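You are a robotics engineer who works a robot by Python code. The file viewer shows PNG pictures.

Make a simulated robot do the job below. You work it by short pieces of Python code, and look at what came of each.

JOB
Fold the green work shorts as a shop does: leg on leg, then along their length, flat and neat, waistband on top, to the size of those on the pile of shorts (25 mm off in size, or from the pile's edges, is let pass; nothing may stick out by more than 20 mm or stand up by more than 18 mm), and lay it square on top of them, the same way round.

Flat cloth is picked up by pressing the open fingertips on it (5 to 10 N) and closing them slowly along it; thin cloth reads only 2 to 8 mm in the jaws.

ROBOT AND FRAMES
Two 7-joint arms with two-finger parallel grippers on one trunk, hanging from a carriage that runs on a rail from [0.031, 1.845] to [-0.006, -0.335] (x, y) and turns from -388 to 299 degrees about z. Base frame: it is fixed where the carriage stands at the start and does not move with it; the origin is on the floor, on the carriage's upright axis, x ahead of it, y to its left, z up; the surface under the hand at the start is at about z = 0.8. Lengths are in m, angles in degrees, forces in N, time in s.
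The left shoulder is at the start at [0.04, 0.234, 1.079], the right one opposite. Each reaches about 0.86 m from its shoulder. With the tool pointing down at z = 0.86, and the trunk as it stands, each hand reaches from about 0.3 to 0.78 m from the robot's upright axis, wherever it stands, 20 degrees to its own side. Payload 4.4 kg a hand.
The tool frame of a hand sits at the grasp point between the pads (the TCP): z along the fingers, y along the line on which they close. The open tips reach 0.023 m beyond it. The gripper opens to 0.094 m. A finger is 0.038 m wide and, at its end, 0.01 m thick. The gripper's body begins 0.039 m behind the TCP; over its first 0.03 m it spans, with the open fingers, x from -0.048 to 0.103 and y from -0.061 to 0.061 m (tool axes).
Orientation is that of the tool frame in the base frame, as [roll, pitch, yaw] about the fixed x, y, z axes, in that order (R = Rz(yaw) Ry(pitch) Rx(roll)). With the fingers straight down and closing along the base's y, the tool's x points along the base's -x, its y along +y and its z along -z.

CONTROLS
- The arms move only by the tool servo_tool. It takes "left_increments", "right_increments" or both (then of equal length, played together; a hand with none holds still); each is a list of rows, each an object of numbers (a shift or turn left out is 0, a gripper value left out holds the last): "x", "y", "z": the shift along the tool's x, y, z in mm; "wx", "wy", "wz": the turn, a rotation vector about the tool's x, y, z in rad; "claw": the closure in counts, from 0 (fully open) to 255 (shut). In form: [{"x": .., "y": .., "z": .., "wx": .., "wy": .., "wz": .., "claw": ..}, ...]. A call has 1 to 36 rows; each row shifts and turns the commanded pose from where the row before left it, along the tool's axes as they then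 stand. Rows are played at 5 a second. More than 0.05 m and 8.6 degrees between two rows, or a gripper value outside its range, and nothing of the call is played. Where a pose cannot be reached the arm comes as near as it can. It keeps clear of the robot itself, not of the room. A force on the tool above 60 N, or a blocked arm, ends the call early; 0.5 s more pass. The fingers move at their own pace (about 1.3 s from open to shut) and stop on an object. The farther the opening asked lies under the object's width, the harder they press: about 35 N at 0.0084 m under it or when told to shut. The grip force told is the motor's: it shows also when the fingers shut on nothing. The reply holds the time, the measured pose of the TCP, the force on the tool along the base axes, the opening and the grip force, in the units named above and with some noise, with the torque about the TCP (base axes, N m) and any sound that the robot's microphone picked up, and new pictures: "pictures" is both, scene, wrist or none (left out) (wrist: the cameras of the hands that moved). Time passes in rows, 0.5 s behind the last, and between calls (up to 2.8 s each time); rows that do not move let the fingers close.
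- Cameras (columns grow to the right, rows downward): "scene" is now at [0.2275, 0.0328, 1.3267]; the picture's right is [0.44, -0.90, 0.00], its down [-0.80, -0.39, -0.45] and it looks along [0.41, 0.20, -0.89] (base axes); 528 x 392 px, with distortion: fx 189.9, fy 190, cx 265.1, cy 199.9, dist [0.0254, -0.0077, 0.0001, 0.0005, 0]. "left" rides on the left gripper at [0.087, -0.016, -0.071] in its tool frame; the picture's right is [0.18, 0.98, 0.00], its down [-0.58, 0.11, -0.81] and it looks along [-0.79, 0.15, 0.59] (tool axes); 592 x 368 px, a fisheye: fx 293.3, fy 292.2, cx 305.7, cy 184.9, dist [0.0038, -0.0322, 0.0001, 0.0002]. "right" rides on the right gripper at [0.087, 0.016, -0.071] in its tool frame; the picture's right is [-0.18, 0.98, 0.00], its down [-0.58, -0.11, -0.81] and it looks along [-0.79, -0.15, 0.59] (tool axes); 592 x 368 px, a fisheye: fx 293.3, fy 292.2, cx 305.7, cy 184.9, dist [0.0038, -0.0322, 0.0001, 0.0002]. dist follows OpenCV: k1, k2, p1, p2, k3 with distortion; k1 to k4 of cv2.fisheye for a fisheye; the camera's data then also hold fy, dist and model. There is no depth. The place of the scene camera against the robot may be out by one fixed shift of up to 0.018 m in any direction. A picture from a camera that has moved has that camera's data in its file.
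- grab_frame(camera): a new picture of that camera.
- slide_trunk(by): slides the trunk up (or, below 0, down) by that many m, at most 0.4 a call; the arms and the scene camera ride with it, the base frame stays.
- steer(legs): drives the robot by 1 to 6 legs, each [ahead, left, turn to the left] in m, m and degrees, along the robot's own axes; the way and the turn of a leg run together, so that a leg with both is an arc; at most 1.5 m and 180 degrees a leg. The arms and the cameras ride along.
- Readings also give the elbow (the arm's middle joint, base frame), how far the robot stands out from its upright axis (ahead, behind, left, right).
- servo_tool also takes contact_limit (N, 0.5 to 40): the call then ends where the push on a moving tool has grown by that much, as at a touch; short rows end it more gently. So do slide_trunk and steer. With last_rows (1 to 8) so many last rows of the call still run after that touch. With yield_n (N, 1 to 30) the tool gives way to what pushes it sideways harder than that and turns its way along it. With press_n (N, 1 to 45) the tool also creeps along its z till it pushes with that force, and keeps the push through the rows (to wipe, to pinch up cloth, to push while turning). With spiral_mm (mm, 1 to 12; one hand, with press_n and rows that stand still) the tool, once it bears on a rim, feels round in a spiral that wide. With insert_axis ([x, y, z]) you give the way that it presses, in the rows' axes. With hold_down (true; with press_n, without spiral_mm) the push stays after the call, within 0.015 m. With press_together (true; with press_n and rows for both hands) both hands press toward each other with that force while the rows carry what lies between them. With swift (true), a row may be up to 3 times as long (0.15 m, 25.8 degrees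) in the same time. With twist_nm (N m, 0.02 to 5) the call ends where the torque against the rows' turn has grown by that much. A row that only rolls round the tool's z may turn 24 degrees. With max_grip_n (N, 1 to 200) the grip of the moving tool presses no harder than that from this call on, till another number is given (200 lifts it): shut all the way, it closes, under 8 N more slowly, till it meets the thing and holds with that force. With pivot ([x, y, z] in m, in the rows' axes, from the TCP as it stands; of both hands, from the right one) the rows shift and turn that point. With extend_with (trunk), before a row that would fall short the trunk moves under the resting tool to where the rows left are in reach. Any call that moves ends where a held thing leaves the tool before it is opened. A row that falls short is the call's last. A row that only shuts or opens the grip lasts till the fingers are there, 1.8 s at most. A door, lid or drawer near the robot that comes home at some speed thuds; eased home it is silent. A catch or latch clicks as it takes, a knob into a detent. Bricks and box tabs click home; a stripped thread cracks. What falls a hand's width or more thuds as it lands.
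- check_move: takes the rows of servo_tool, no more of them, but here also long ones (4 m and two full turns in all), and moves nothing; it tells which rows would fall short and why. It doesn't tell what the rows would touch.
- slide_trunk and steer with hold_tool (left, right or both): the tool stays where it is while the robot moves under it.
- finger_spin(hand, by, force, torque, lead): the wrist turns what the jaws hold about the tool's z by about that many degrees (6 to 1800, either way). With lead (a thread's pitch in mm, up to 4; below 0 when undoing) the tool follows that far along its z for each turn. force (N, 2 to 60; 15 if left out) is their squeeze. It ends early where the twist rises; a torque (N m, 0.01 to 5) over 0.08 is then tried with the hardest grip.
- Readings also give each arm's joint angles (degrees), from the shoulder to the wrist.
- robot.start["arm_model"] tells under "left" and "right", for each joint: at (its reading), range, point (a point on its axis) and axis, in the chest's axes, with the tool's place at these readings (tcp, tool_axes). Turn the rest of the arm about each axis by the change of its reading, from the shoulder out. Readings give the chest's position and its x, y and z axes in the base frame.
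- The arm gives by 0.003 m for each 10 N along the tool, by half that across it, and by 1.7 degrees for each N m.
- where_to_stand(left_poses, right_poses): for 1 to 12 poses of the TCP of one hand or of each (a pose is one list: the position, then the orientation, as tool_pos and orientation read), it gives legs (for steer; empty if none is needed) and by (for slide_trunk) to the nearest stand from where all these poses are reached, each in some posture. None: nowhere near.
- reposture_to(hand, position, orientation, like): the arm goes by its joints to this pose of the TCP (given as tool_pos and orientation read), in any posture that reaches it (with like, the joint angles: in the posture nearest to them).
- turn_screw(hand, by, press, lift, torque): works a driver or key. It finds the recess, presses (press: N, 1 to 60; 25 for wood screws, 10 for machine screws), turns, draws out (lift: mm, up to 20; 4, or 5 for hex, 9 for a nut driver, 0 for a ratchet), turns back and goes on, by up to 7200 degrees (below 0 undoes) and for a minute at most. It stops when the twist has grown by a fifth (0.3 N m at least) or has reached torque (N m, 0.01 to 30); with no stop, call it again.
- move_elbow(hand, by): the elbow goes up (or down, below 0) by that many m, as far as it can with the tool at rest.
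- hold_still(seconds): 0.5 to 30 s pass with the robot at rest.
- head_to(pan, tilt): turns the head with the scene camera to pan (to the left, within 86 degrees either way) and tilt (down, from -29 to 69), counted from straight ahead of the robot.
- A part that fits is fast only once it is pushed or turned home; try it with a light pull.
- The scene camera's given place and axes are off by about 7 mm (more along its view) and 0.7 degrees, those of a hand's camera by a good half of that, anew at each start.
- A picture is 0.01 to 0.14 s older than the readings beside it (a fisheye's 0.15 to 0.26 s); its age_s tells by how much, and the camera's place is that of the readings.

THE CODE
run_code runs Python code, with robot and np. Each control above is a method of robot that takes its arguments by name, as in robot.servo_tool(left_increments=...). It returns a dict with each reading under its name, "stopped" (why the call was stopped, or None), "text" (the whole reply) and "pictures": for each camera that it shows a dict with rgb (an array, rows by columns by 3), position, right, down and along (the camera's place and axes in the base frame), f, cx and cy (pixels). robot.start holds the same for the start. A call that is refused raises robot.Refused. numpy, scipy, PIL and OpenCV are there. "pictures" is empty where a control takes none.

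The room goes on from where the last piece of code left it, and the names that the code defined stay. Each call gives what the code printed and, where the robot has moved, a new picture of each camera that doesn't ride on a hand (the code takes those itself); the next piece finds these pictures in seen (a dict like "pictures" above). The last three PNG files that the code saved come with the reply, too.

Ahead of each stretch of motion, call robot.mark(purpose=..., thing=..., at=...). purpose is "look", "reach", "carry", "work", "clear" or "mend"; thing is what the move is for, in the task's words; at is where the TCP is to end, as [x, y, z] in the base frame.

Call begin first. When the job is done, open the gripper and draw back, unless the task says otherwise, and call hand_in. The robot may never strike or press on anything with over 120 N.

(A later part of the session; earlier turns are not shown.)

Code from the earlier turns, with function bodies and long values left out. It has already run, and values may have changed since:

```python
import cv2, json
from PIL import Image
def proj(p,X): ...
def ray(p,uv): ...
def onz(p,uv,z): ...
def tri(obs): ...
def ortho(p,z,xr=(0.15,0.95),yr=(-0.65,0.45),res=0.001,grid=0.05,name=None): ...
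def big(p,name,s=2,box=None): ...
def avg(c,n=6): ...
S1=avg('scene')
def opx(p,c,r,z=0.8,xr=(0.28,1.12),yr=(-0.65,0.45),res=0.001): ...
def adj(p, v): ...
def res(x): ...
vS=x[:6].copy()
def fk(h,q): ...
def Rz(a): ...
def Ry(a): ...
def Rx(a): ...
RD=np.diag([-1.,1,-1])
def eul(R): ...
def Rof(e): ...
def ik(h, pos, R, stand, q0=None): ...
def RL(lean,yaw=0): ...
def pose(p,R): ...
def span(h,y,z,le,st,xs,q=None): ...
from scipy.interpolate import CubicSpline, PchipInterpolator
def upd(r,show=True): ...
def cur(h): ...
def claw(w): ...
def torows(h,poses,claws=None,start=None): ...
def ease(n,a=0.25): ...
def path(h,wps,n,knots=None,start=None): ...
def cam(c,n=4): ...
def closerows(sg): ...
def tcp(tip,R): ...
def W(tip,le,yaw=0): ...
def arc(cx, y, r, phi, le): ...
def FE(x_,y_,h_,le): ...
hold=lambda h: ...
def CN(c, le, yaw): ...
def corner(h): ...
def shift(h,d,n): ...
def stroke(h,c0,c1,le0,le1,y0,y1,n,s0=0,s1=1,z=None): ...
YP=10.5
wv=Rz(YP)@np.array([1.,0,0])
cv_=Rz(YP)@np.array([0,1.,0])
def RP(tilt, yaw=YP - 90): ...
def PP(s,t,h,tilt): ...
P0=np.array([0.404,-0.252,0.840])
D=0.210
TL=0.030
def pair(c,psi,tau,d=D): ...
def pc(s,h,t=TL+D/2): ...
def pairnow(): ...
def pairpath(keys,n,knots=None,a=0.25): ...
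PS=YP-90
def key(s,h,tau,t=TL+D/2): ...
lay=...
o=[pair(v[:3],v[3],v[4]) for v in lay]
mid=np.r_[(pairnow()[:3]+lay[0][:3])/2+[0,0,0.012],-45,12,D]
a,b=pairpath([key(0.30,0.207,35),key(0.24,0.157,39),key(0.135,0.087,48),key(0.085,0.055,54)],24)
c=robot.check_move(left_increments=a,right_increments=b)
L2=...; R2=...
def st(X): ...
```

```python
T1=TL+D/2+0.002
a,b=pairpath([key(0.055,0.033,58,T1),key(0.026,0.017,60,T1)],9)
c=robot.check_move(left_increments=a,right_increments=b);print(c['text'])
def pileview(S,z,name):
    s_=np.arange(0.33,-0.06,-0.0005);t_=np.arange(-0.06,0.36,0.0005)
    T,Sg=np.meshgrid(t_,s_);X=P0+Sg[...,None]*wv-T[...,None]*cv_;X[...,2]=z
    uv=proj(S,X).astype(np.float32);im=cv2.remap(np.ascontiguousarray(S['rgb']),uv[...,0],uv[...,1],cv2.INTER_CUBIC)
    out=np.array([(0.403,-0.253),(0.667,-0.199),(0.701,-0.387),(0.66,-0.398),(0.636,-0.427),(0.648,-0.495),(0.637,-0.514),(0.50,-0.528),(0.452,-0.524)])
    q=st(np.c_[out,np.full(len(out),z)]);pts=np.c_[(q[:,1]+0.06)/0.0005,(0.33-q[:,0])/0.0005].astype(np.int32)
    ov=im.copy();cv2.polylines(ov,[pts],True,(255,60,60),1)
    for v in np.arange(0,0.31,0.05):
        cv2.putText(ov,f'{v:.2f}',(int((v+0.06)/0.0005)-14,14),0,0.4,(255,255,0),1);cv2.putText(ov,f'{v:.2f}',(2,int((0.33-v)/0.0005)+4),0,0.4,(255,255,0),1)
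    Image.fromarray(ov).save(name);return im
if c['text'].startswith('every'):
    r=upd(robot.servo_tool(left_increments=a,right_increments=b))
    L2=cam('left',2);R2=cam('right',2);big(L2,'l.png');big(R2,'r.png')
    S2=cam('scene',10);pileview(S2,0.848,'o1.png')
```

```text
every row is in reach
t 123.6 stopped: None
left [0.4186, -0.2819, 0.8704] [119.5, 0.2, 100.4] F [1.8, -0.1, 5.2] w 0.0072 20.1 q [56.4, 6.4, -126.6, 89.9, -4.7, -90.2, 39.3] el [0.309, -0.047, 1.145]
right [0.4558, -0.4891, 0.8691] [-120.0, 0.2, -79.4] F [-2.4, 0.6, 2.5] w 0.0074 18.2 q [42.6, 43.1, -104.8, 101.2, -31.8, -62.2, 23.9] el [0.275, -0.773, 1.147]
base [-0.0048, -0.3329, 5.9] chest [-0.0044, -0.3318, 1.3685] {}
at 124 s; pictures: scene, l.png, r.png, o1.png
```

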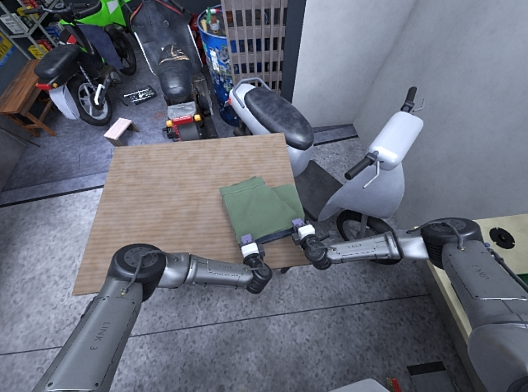

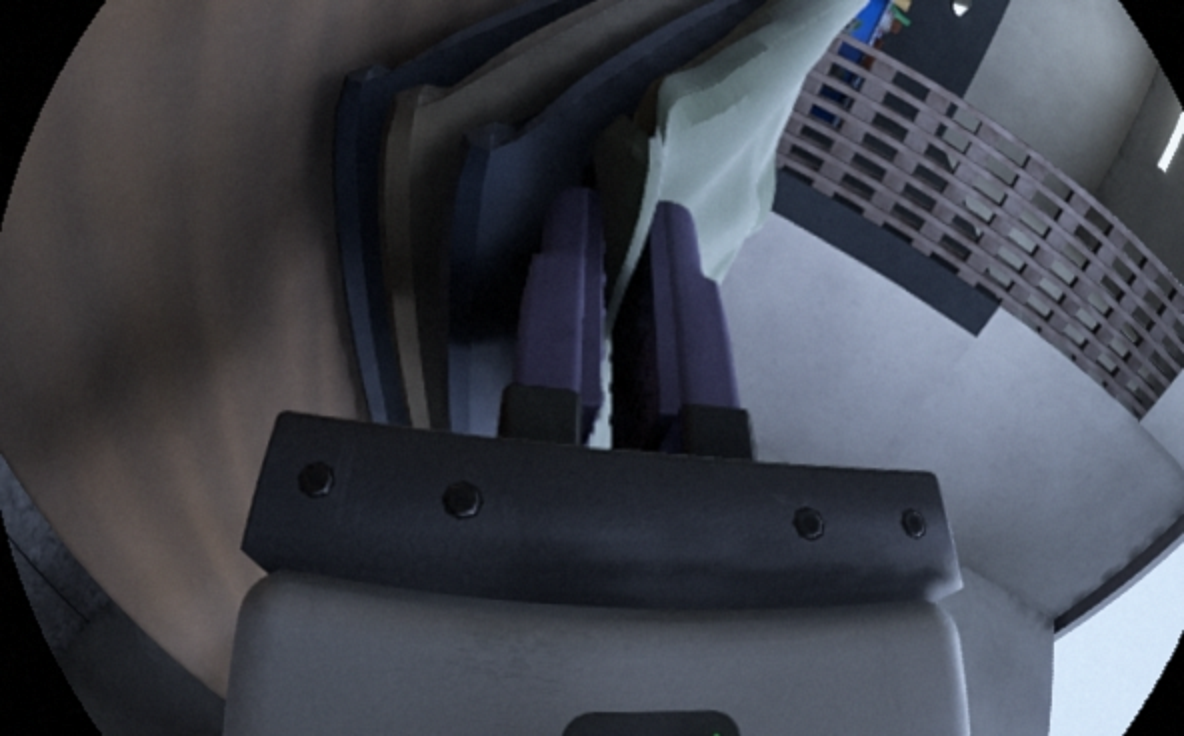

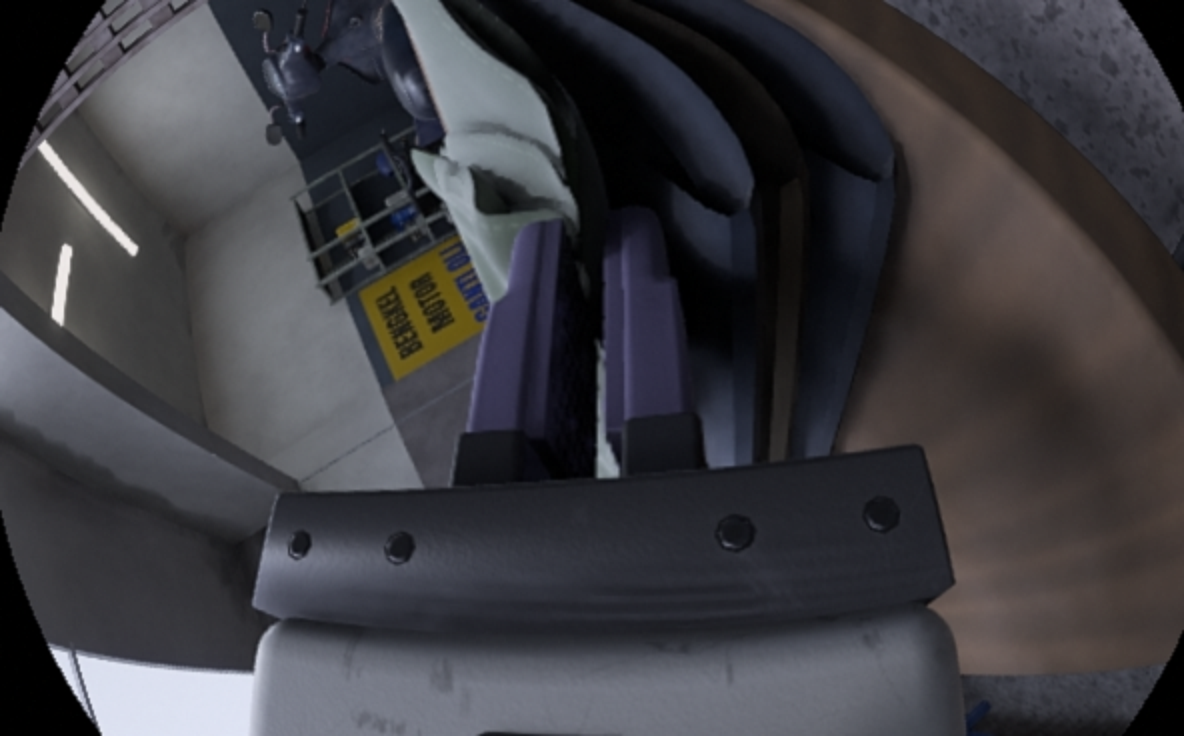

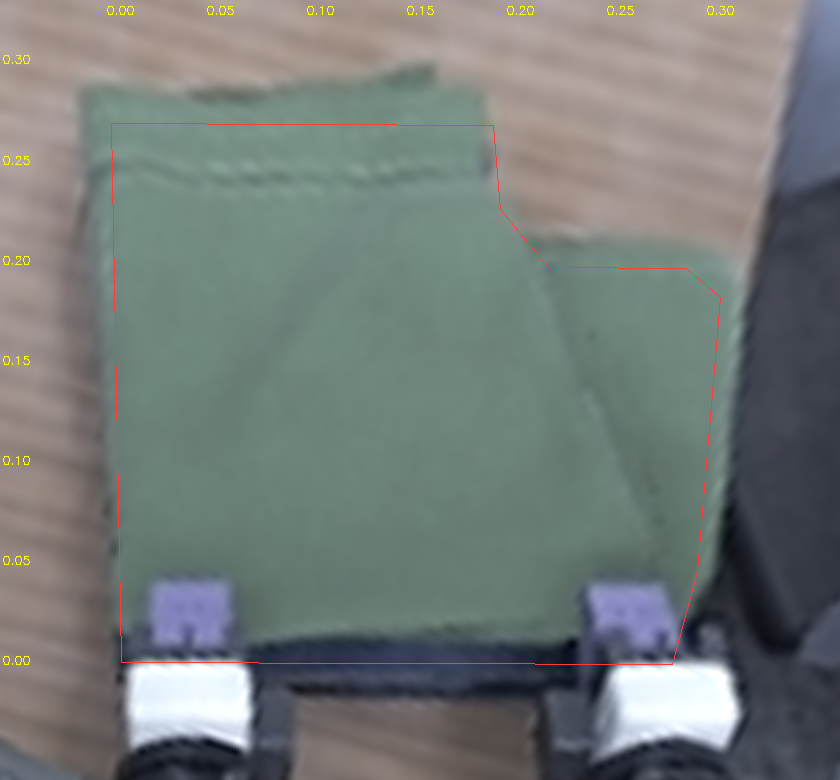

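```python
k=key(0.0165,0.0205,60,T1+0.001);k[3]=PS-0.8
a,b=pairpath([k],4)
robot.mark(purpose='carry',thing='the green work shorts',at=[float(v) for v in pair(k[:3],k[3],k[4])[1][0]])
r=upd(robot.servo_tool(left_increments=a,right_increments=b))
robot.mark(purpose='clear',thing='the green work shorts',at=[0.40,-0.50,0.89])
# the lower finger stays where it is while the upper one lifts
def rel(h,sg):
    rows=[{'y':sg*4.0,'claw':claw(0.028)},{'y':sg*4.0},{'y':sg*2.5},{}]
    p,R=cur(h);p=p+R[:,1]*sg*0.0105
    return rows+torows(h,path(h,[(p-wv*0.055+[0,0,0.004],R)],8,start=(p,R)),start=(p,R))
a,b=rel('left',1),rel('right',-1)
print(cur('left')[1][:,1],cur('right')[1][:,1])
c=robot.check_move(left_increments=a,right_increments=b);print(c['text'])
if c['text'].startswith('every'):
    r=upd(robot.servo_tool(left_increments=a,right_increments=b))
L2=cam('left',4);R2=cam('right',4);big(L2,'l.png');big(R2,'r.png')
S2=cam('scene',10);_=pileview(S2,0.85,'o1.png')
```

```text
t 124.9 stopped: None
left [0.4073, -0.2843, 0.871] [119.8, -0.1, 100.0] F [1.4, 1.0, 2.8] w 0.0072 20.1 q [54.2, 7.6, -124.4, 91.4, -7.1, -91.4, 36.7] el [0.3, -0.041, 1.135]
right [0.443, -0.4912, 0.8717] [-119.9, -0.3, -80.3] F [-2.7, -0.7, 3.3] w 0.0072 17.6 q [41.6, 43.7, -104.8, 103.3, -32.1, -64.9, 23.3] el [0.27, -0.777, 1.145]
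base [-0.0048, -0.3329, 5.9] chest [-0.0046, -0.3317, 1.3682] {}
[0.4897 0.0848 0.8678] [-0.4906 -0.0885 -0.8669]
every row is in reach
t 127.7 stopped: None
left [0.3564, -0.2937, 0.8839] [120.3, -0.2, 99.9] F [-2.5, 2.0, 0.4] w 0.0282 0.2 q [52.3, 7.4, -125.2, 98.4, -8.3, -99.5, 36.4] el [0.292, -0.042, 1.125]
right [0.3933, -0.5007, 0.8843] [-119.9, -0.3, -80.3] F [-0.7, -0.8, 0.8] w 0.0282 0.1 q [39.0, 46.9, -106.7, 110.9, -35.6, -70.5, 22.9] el [0.252, -0.795, 1.1479]
base [-0.0048, -0.3329, 5.9] chest [-0.0053, -0.3319, 1.3689] {}
at 128 s; pictures: scene, l.png, r.png, o1.png
```

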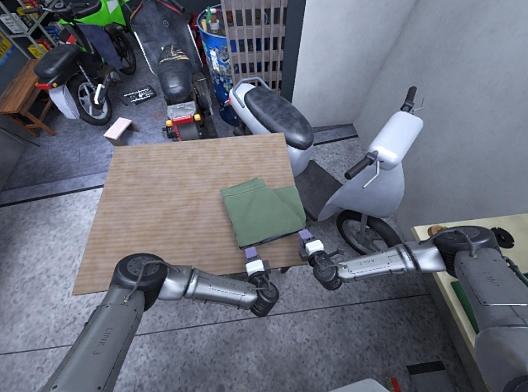

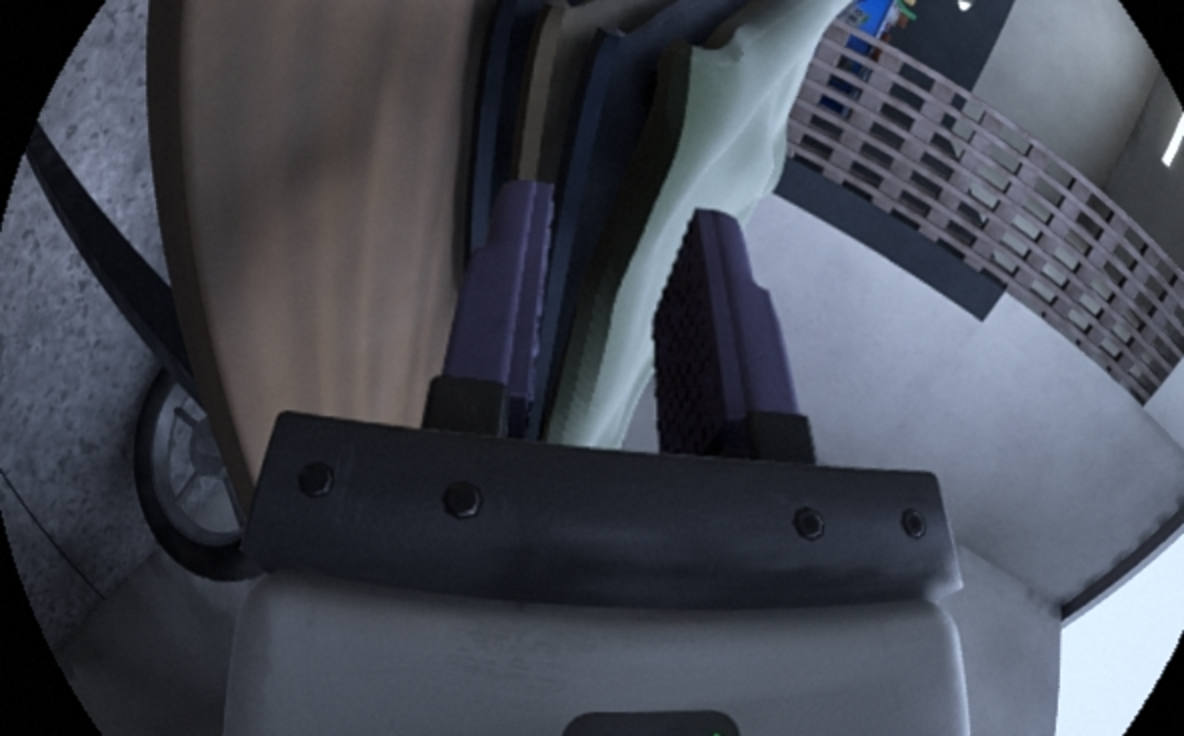

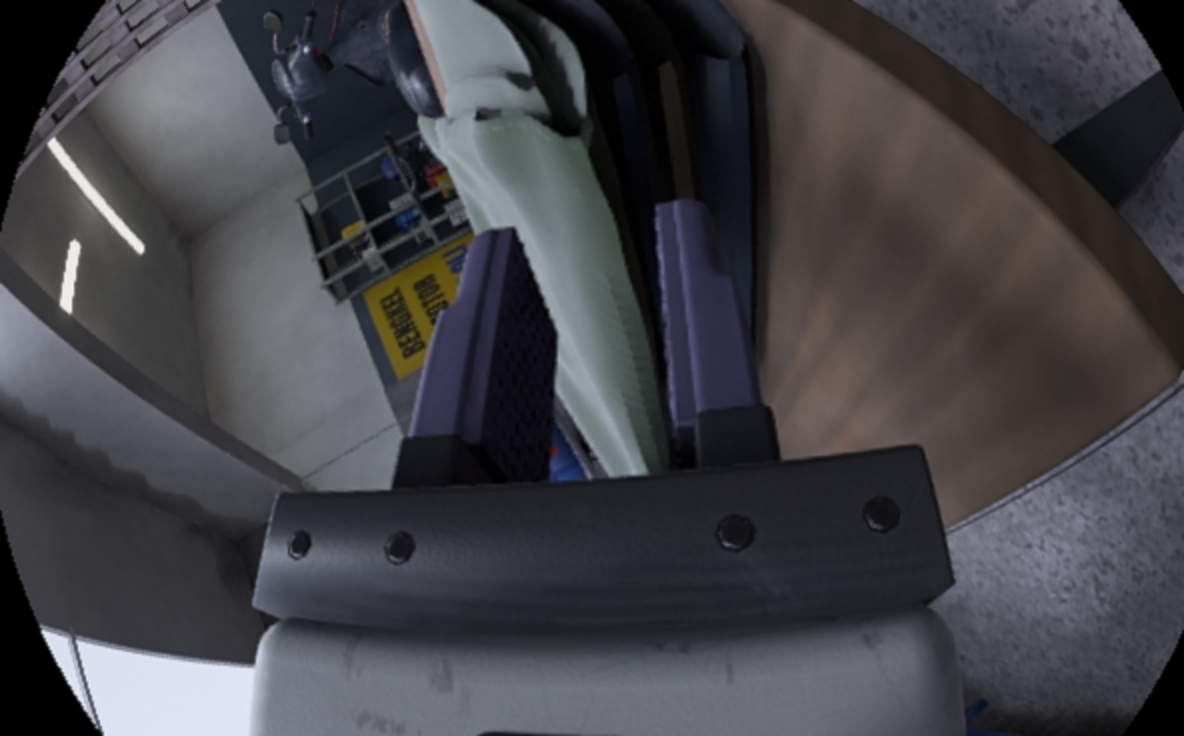

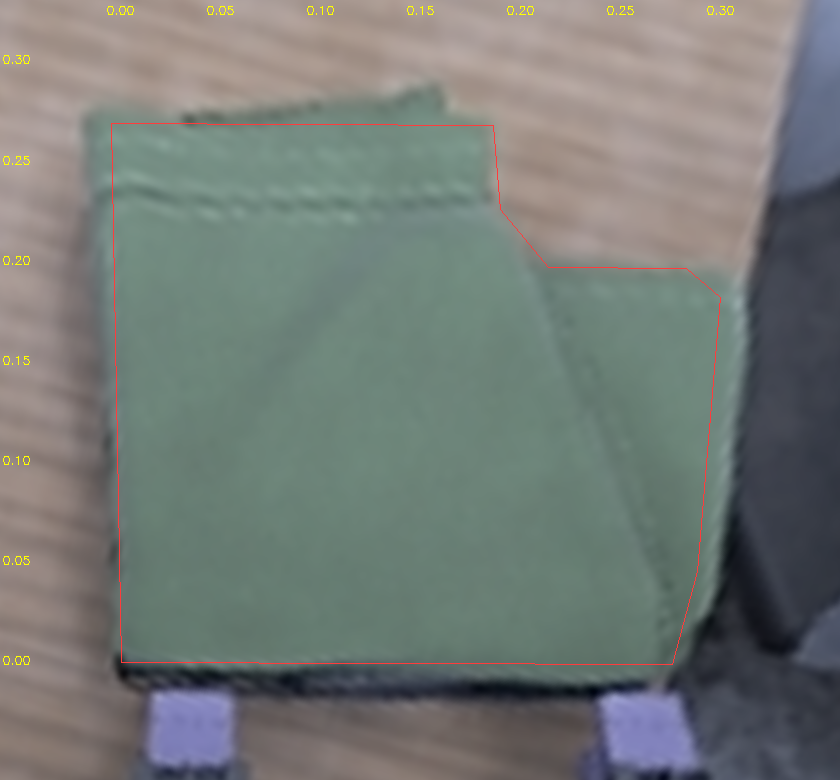

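```python
def pp(s,t,z):X=P0+s*wv-t*cv_;X[2]=z;return X
print(st(S2['position']),st(L2['position']),st(R2['position']))
X,e=tri([(S2,proj(S2,pp(0.287,0.16,0.85))),(R2,(210,59))]);print('corner',st(X),e)
L2=cam('left',10);R2=cam('right',10)
def marks(p,pts,name,box,sc):
    im=np.array(Image.fromarray(p['rgb']).crop(box).resize(((box[2]-box[0])*sc,(box[3]-box[1])*sc),Image.BICUBIC))
    im=(255*(im/255.)**0.7).astype(np.uint8)
    for s,t in pts:
        for z in(0.84,0.85,0.86,0.87,0.88):
            u=(proj(p,pp(s,t,z))-box[:2]+0.5)*sc
            cv2.circle(im,(int(u[0]),int(u[1])),2,(255,255,0) if z==0.84 else (255,0,0),-1)
    Image.fromarray(im).save(name)
marks(L2,[(0.27,-0.01),(0.27,0.08),(0.28,0.16),(0.0,0.0),(0,0.14),(0.1,-0.005)],'l.png',(250,0,450,220),5)
marks(R2,[(0.27,-0.01),(0.28,0.16),(0.19,0.3),(0.0,0.27),(0,0.14)],'r.png',(170,0,370,240),5)
```

```text
[[-0.1877  0.0435  1.5994]] [[-0.1238 -0.0553  0.9062]] [[-0.1274  0.3291  0.9064]]
corner [[0.2792 0.1622 0.8676]] [0.0054, 0.0054]
at 128 s; pictures: l.png, r.png
```

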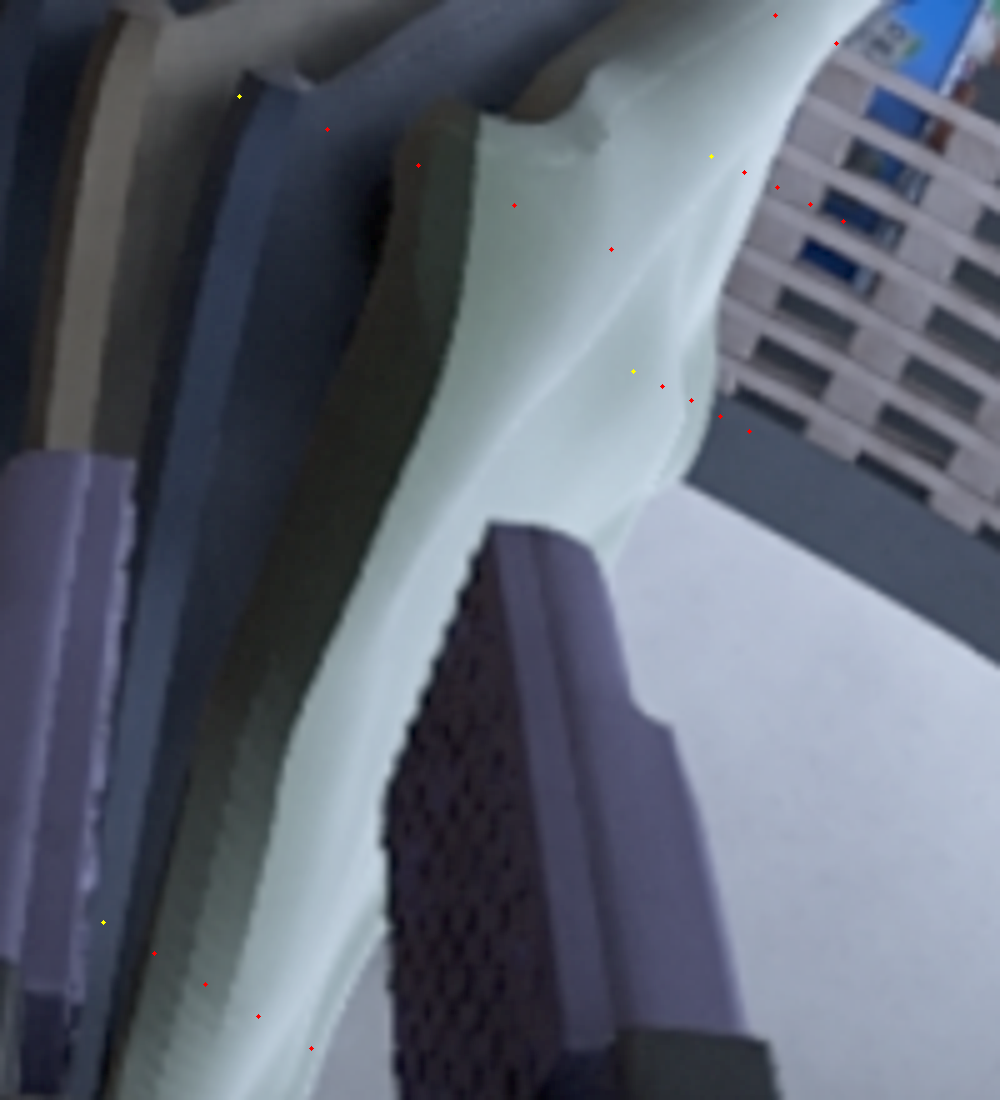

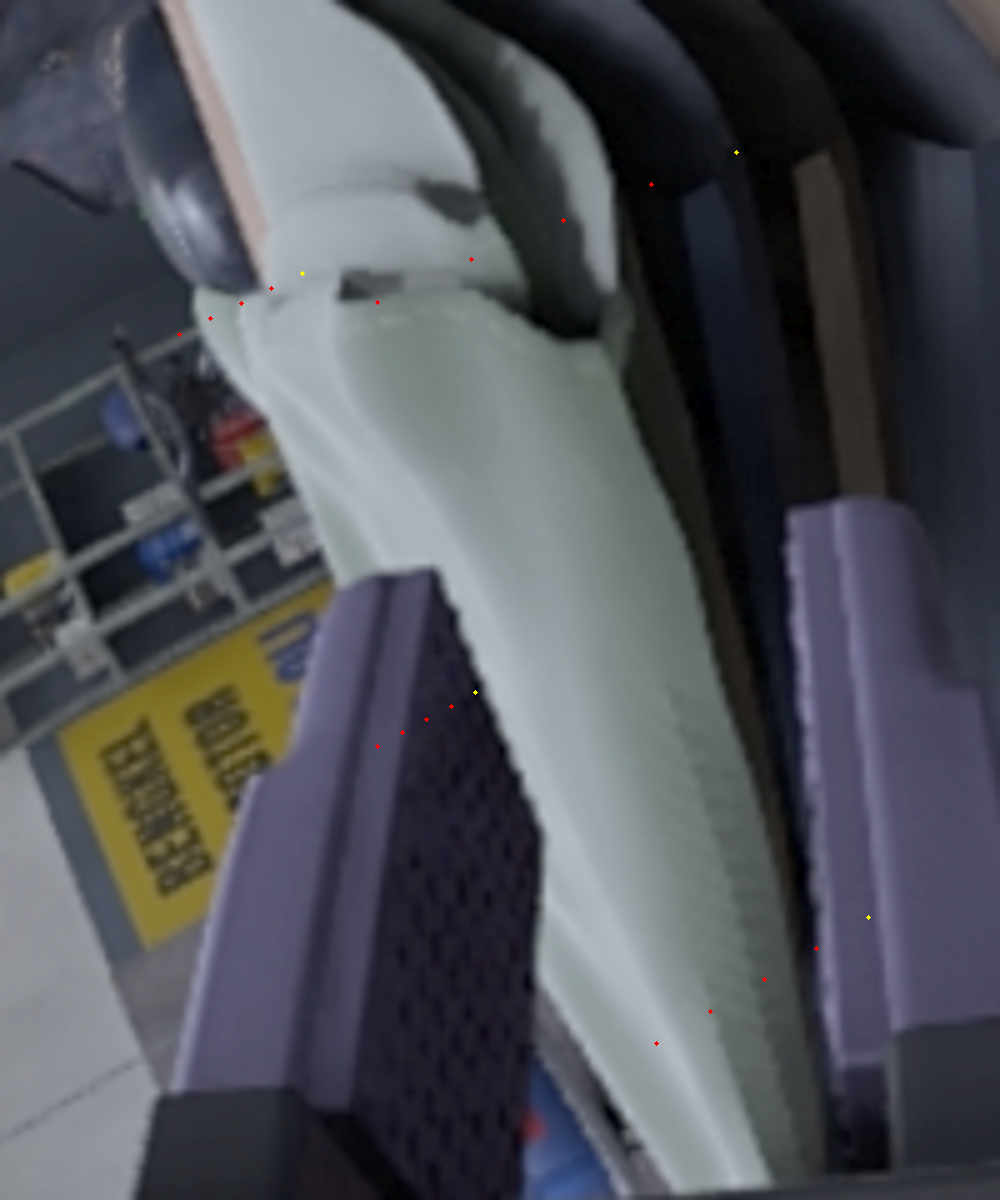

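```python
def V(h,s,t,z,yaw=0,tau=0):
    R=Rz(PS+yaw)@Rx(tau)@RD
    if h=='right':R=R@Rz(180)
    return (tcp(pp(s,t,z),R),R)
wl=[V('left',-0.035,0.032,0.905,0,35),V('left',0.015,0.035,0.925)]
wr=[V('right',-0.035,0.243,0.905,0,35),V('right',0.015,0.243,0.925)]
n=13;kn=[0,0.45,1]
pl=path('left',wl,n,kn);pr=path('right',wr,n,kn)
a,b=torows('left',pl,[claw(0.016)]*n),torows('right',pr,[claw(0.016)]*n)
c=robot.check_move(left_increments=a,right_increments=b);print(c['text'])
if c['text'].startswith('every'):
    robot.mark(purpose='work',thing='the green work shorts',at=[float(v) for v in V('left',0.015,0.035,0.852)[0]])
    r=upd(robot.servo_tool(left_increments=a,right_increments=b))
    L3=cam('left',8);R3=cam('right',8);big(L3,'l.png');big(R3,'r.png')
    a=pileview(L3,0.85,'x.png');b=pileview(R3,0.85,'x.png');Image.fromarray(np.hstack([a,b])).save('o1.png')
```

```text
every row is in reach
t 130.8 stopped: None
left [0.4255, -0.284, 0.9479] [-179.9, 0.3, 100.5] F [1.2, 2.2, 0.9] w 0.0162 0.1 q [63.2, 16.5, -98.7, 94.0, 62.6, -76.3, -2.8] el [0.327, 0.016, 1.199]
right [0.4636, -0.4876, 0.9479] [179.8, 0.0, -79.4] F [-2.0, -0.6, -0.3] w 0.0162 0.0 q [69.1, 42.1, -105.6, 102.9, 66.6, -65.9, -26.7] el [0.356, -0.76, 1.255]
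base [-0.0048, -0.3329, 5.9] chest [-0.0053, -0.3318, 1.3689] {}
at 131 s; pictures: scene, r.png, x.png, o1.png
```

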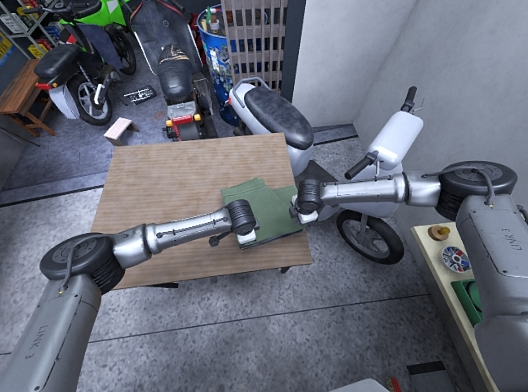

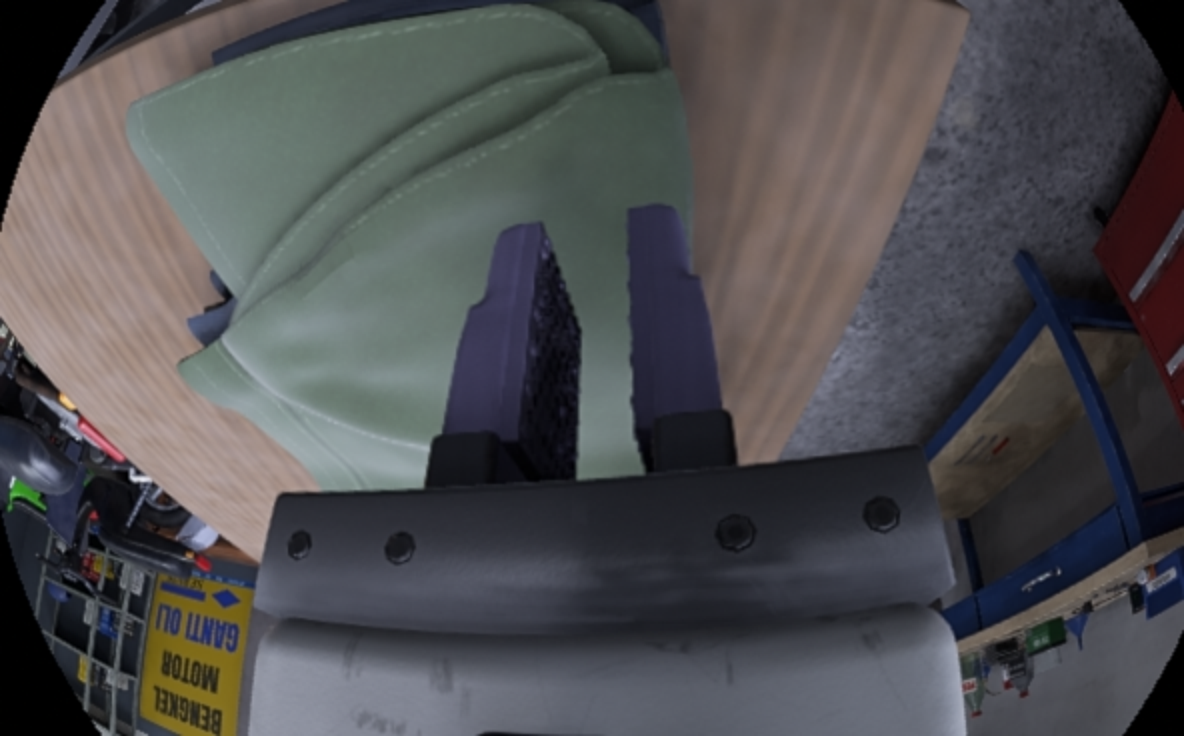

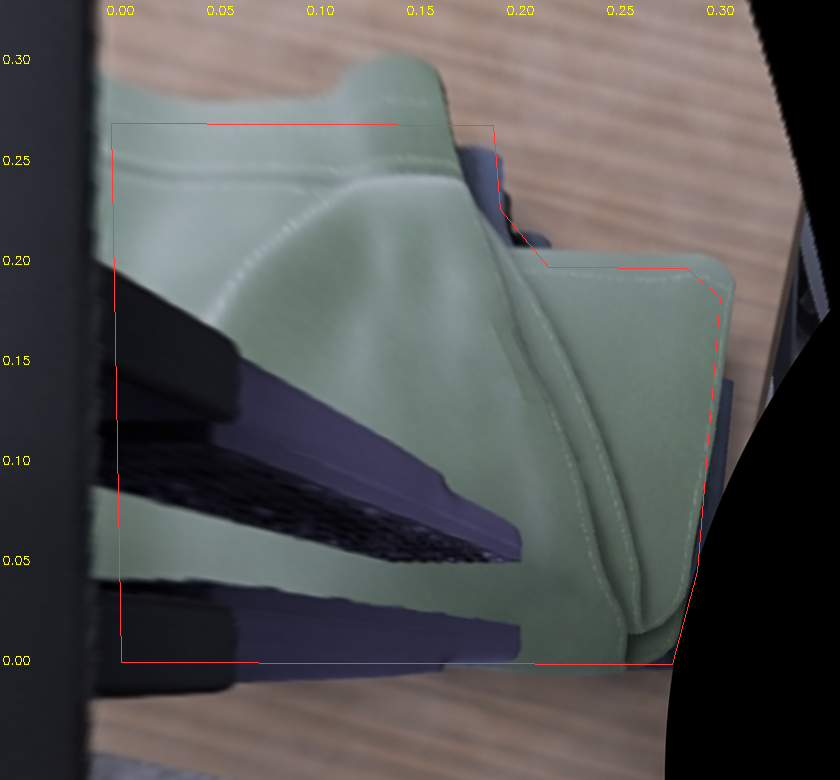

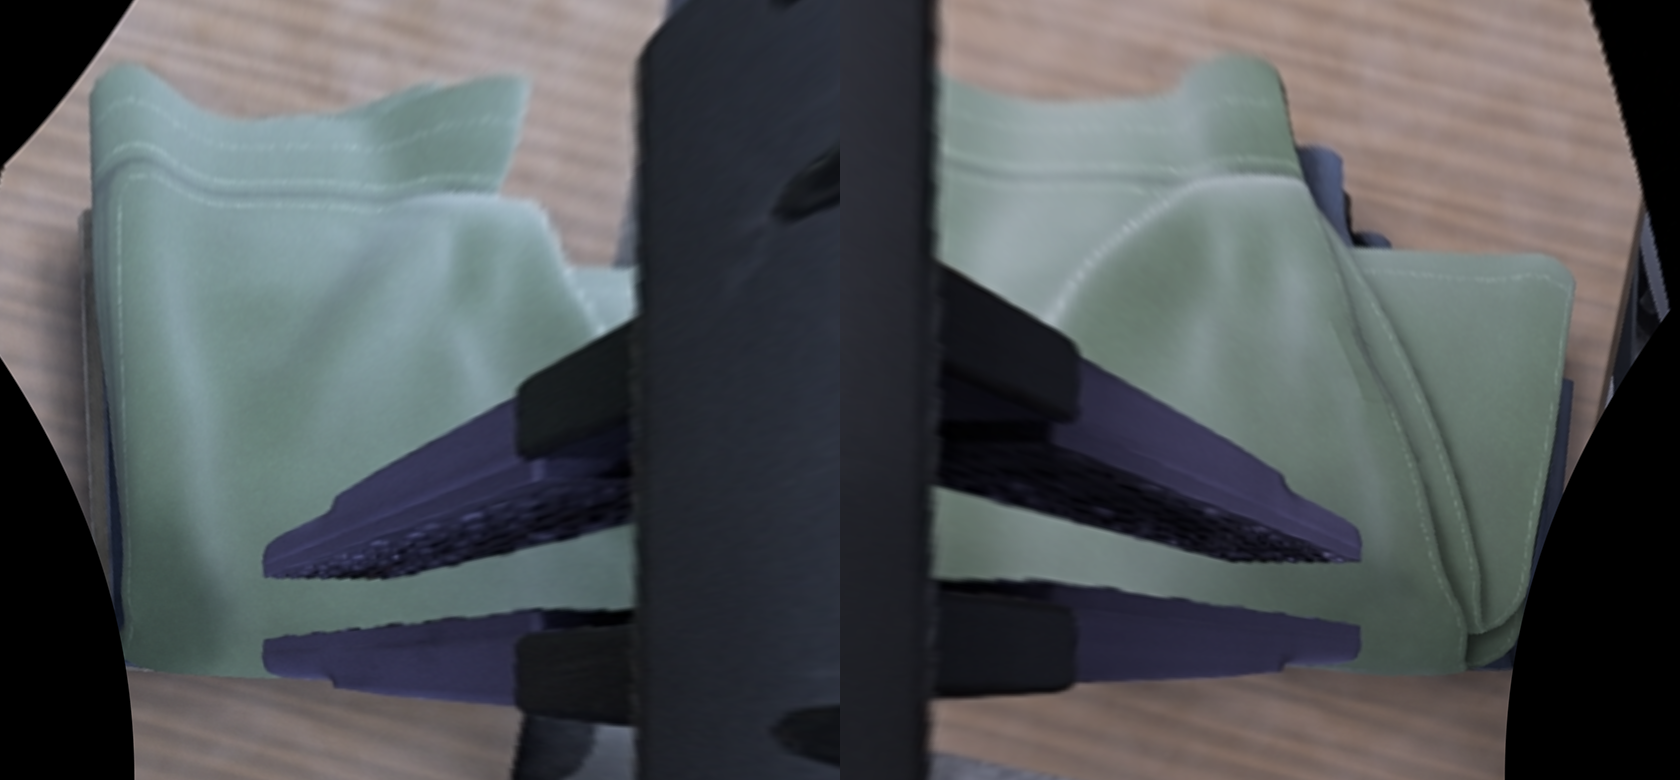

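```python
def pv(p,c,r,z=0.85):return proj(p,pp(0.33-r*0.0005,c*0.0005-0.06,z))
def T(name,*o):
    X,e=tri([(p,pv(p,c,r)) for p,c,r in o]);print(name,st(X)[0],e)
T('waist R corner',(L3,531,75),(R3,437,72))
T('waist R corner+scene',(L3,531,75),(R3,437,72),(S2,443,88))
T('kink',(L3,545,207),(R3,465,180))
T('waist L loop',(L3,125,64),(S2,100,106))
T('band seam L loop',(L3,135,155),(S2,110,188))
T('hem corner',(R3,734,275),(S2,742,282))
T('fold R top leg',(R3,627,672),(S2,668,672))
T('fold L',(L3,125,663),(S2,122,655))
big(L3,'l.png',2)
big(L3,'l2.png',5,(330,0,560,200));big(R3,'r2.png',5,(50,0,350,220))
```

```text
waist R corner [0.261  0.1777 0.8685] [0.0004, 0.0004]
waist R corner+scene [0.2677 0.17   0.8674] [0.0104, 0.0045, 0.0131]
kink [0.2099 0.1908 0.8668] [0.0036, 0.0036]
waist L loop [ 0.263  -0.0063  0.8708] [0.0024, 0.0024]
band seam L loop [ 0.223  -0.0016  0.8708] [0.0022, 0.0022]
hem corner [0.1852 0.3082 0.8568] [0.0004, 0.0004]
fold R top leg [-0.0085  0.2657  0.8739] [0.0035, 0.0035]
fold L [-0.0005  0.0008  0.8576] [0.0012, 0.0012]
at 131 s; pictures: l.png, l2.png, r2.png
```

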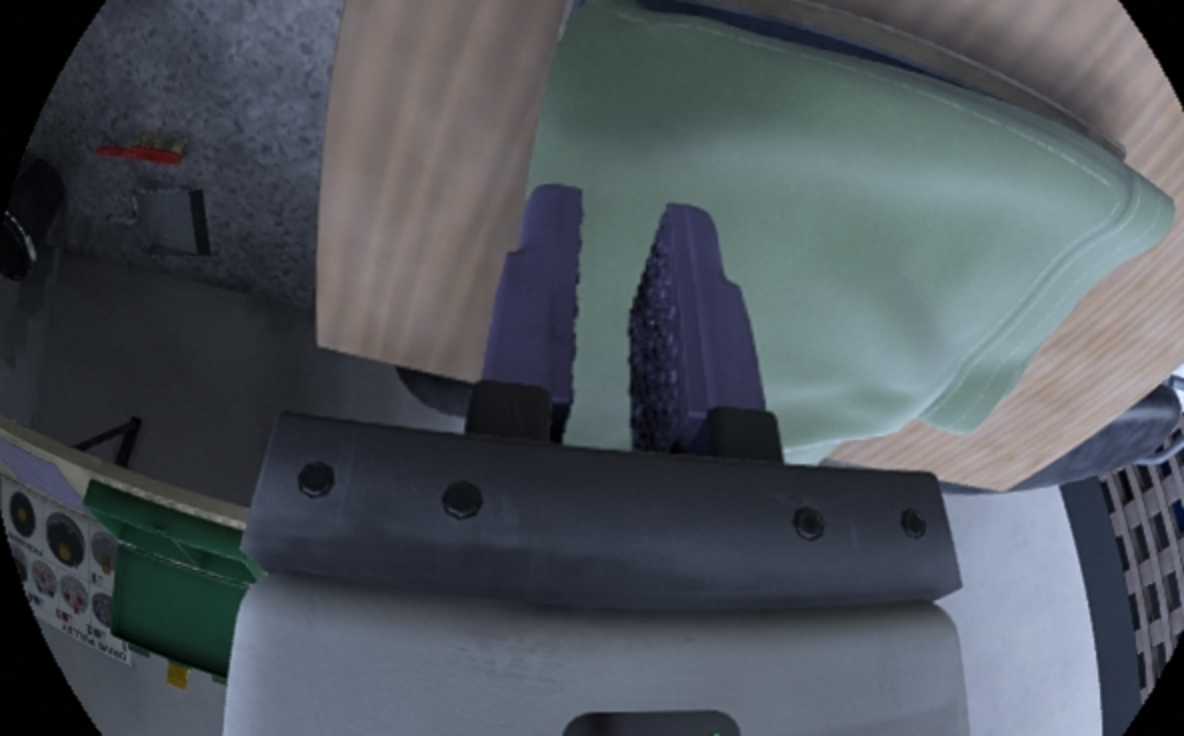

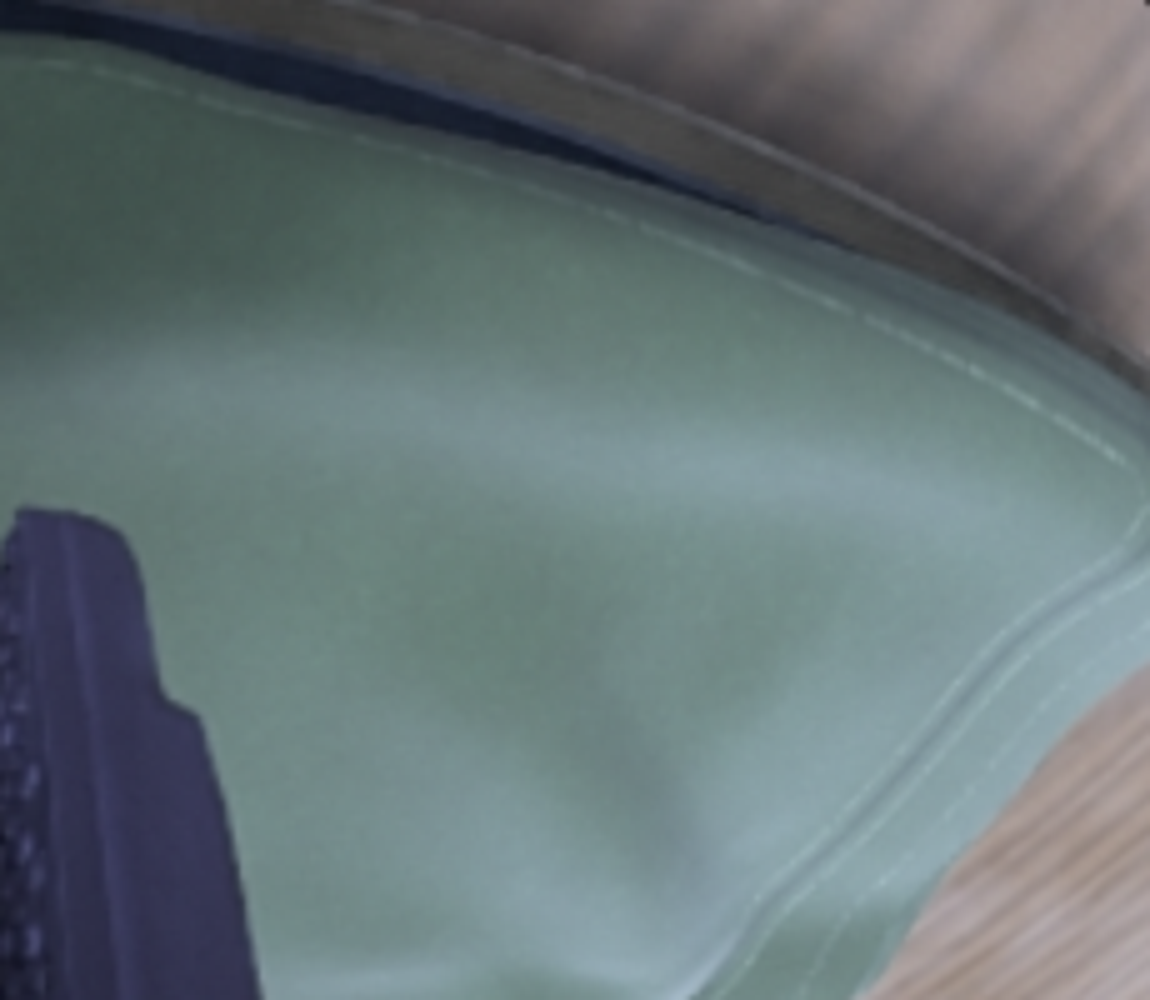

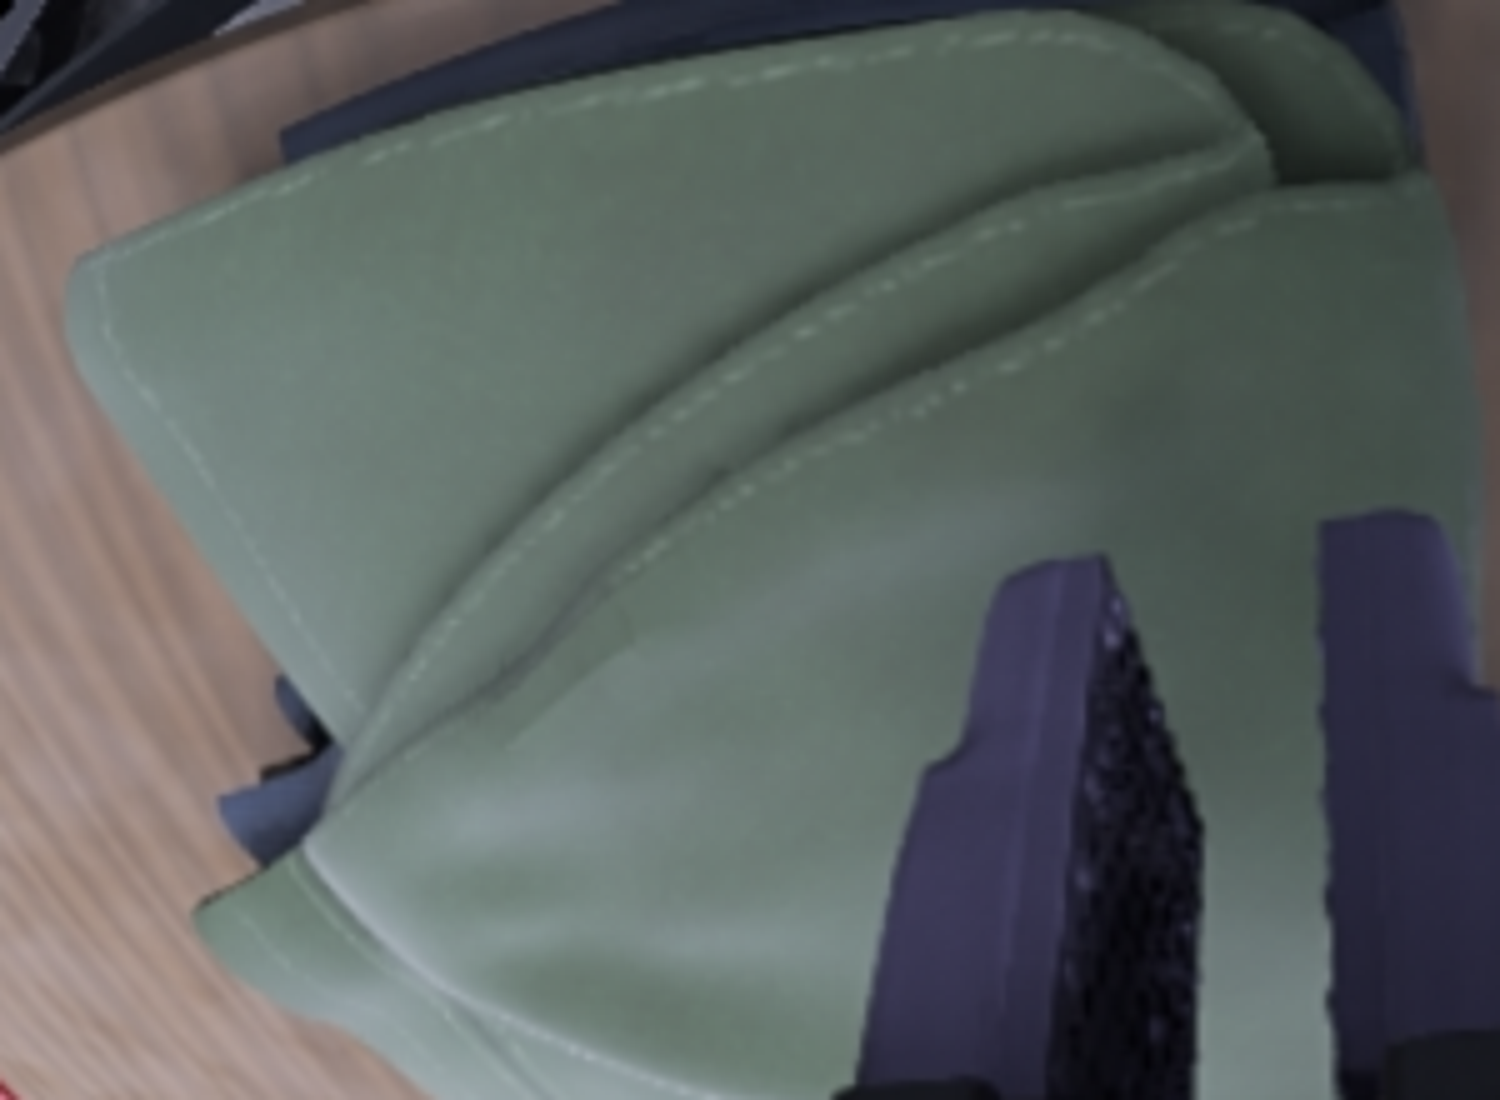

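```python
def go(wl,wr,n,kn=None,cl=None,**k):
    a={}
    if wl:a['left_increments']=torows('left',path('left',wl,n,kn),None if cl is None else [claw(cl)]*n)
    if wr:a['right_increments']=torows('right',path('right',wr,n,kn),None if cl is None else [claw(cl)]*n)
    c=robot.check_move(**a)
    if not c['text'].startswith('every'):raise RuntimeError(c['text'])
    return upd(robot.servo_tool(**a,**k))
def tipst(h):p,R=cur(h);return st(p+0.023*R[:,2])[0]
robot.mark(purpose='work',thing='the green work shorts',at=[float(v) for v in V('left',0.012,0.024,0.853)[0]])
r=go([V('left',0.012,0.024,0.858)],[V('right',0.010,0.248,0.858)],7,cl=0.003)
r=upd(robot.servo_tool(left_increments=[{}]*7,right_increments=[{}]*7,press_n=7))
print(tipst('left'),tipst('right'))
L4=cam('left',4);R4=cam('right',4);big(L4,'l.png');big(R4,'r.png')
```

```text
t 132.5 stopped: None
left [0.4202, -0.2734, 0.8819] [-180.0, -0.1, 100.4] F [0.3, -0.2, 3.4] w 0.0024 0.4 q [58.4, 15.6, -101.9, 86.8, 58.9, -70.2, -5.5] el [0.312, 0.008, 1.17]
right [0.4586, -0.4941, 0.8816] [179.8, 0.1, -79.4] F [-2.1, -1.0, 1.6] w 0.0025 0.2 q [62.7, 39.5, -106.6, 95.0, 62.7, -60.0, -28.5] el [0.349, -0.747, 1.219]
base [-0.0048, -0.3329, 5.9] chest [-0.0053, -0.332, 1.3687] {}
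t 134.0 stopped: None
left [0.4203, -0.2739, 0.8807] [-180.0, -0.1, 100.4] F [-0.5, 1.1, 6.7] w 0.0025 0.5 q [58.3, 15.5, -101.9, 86.6, 58.8, -70.1, -5.5] el [0.312, 0.007, 1.169]
right [0.4587, -0.494, 0.879] [-180.0, 0.2, -79.4] F [-1.3, 0.0, 7.2] w 0.0025 0.6 q [62.3, 39.4, -106.6, 94.7, 62.5, -59.5, -28.5] el [0.348, -0.747, 1.217]
base [-0.0048, -0.3329, 5.9] chest [-0.0051, -0.332, 1.3686] {}
[0.012  0.0245 0.8577] [0.0097 0.2478 0.856 ]
at 136 s; pictures: scene, l.png, r.png
```

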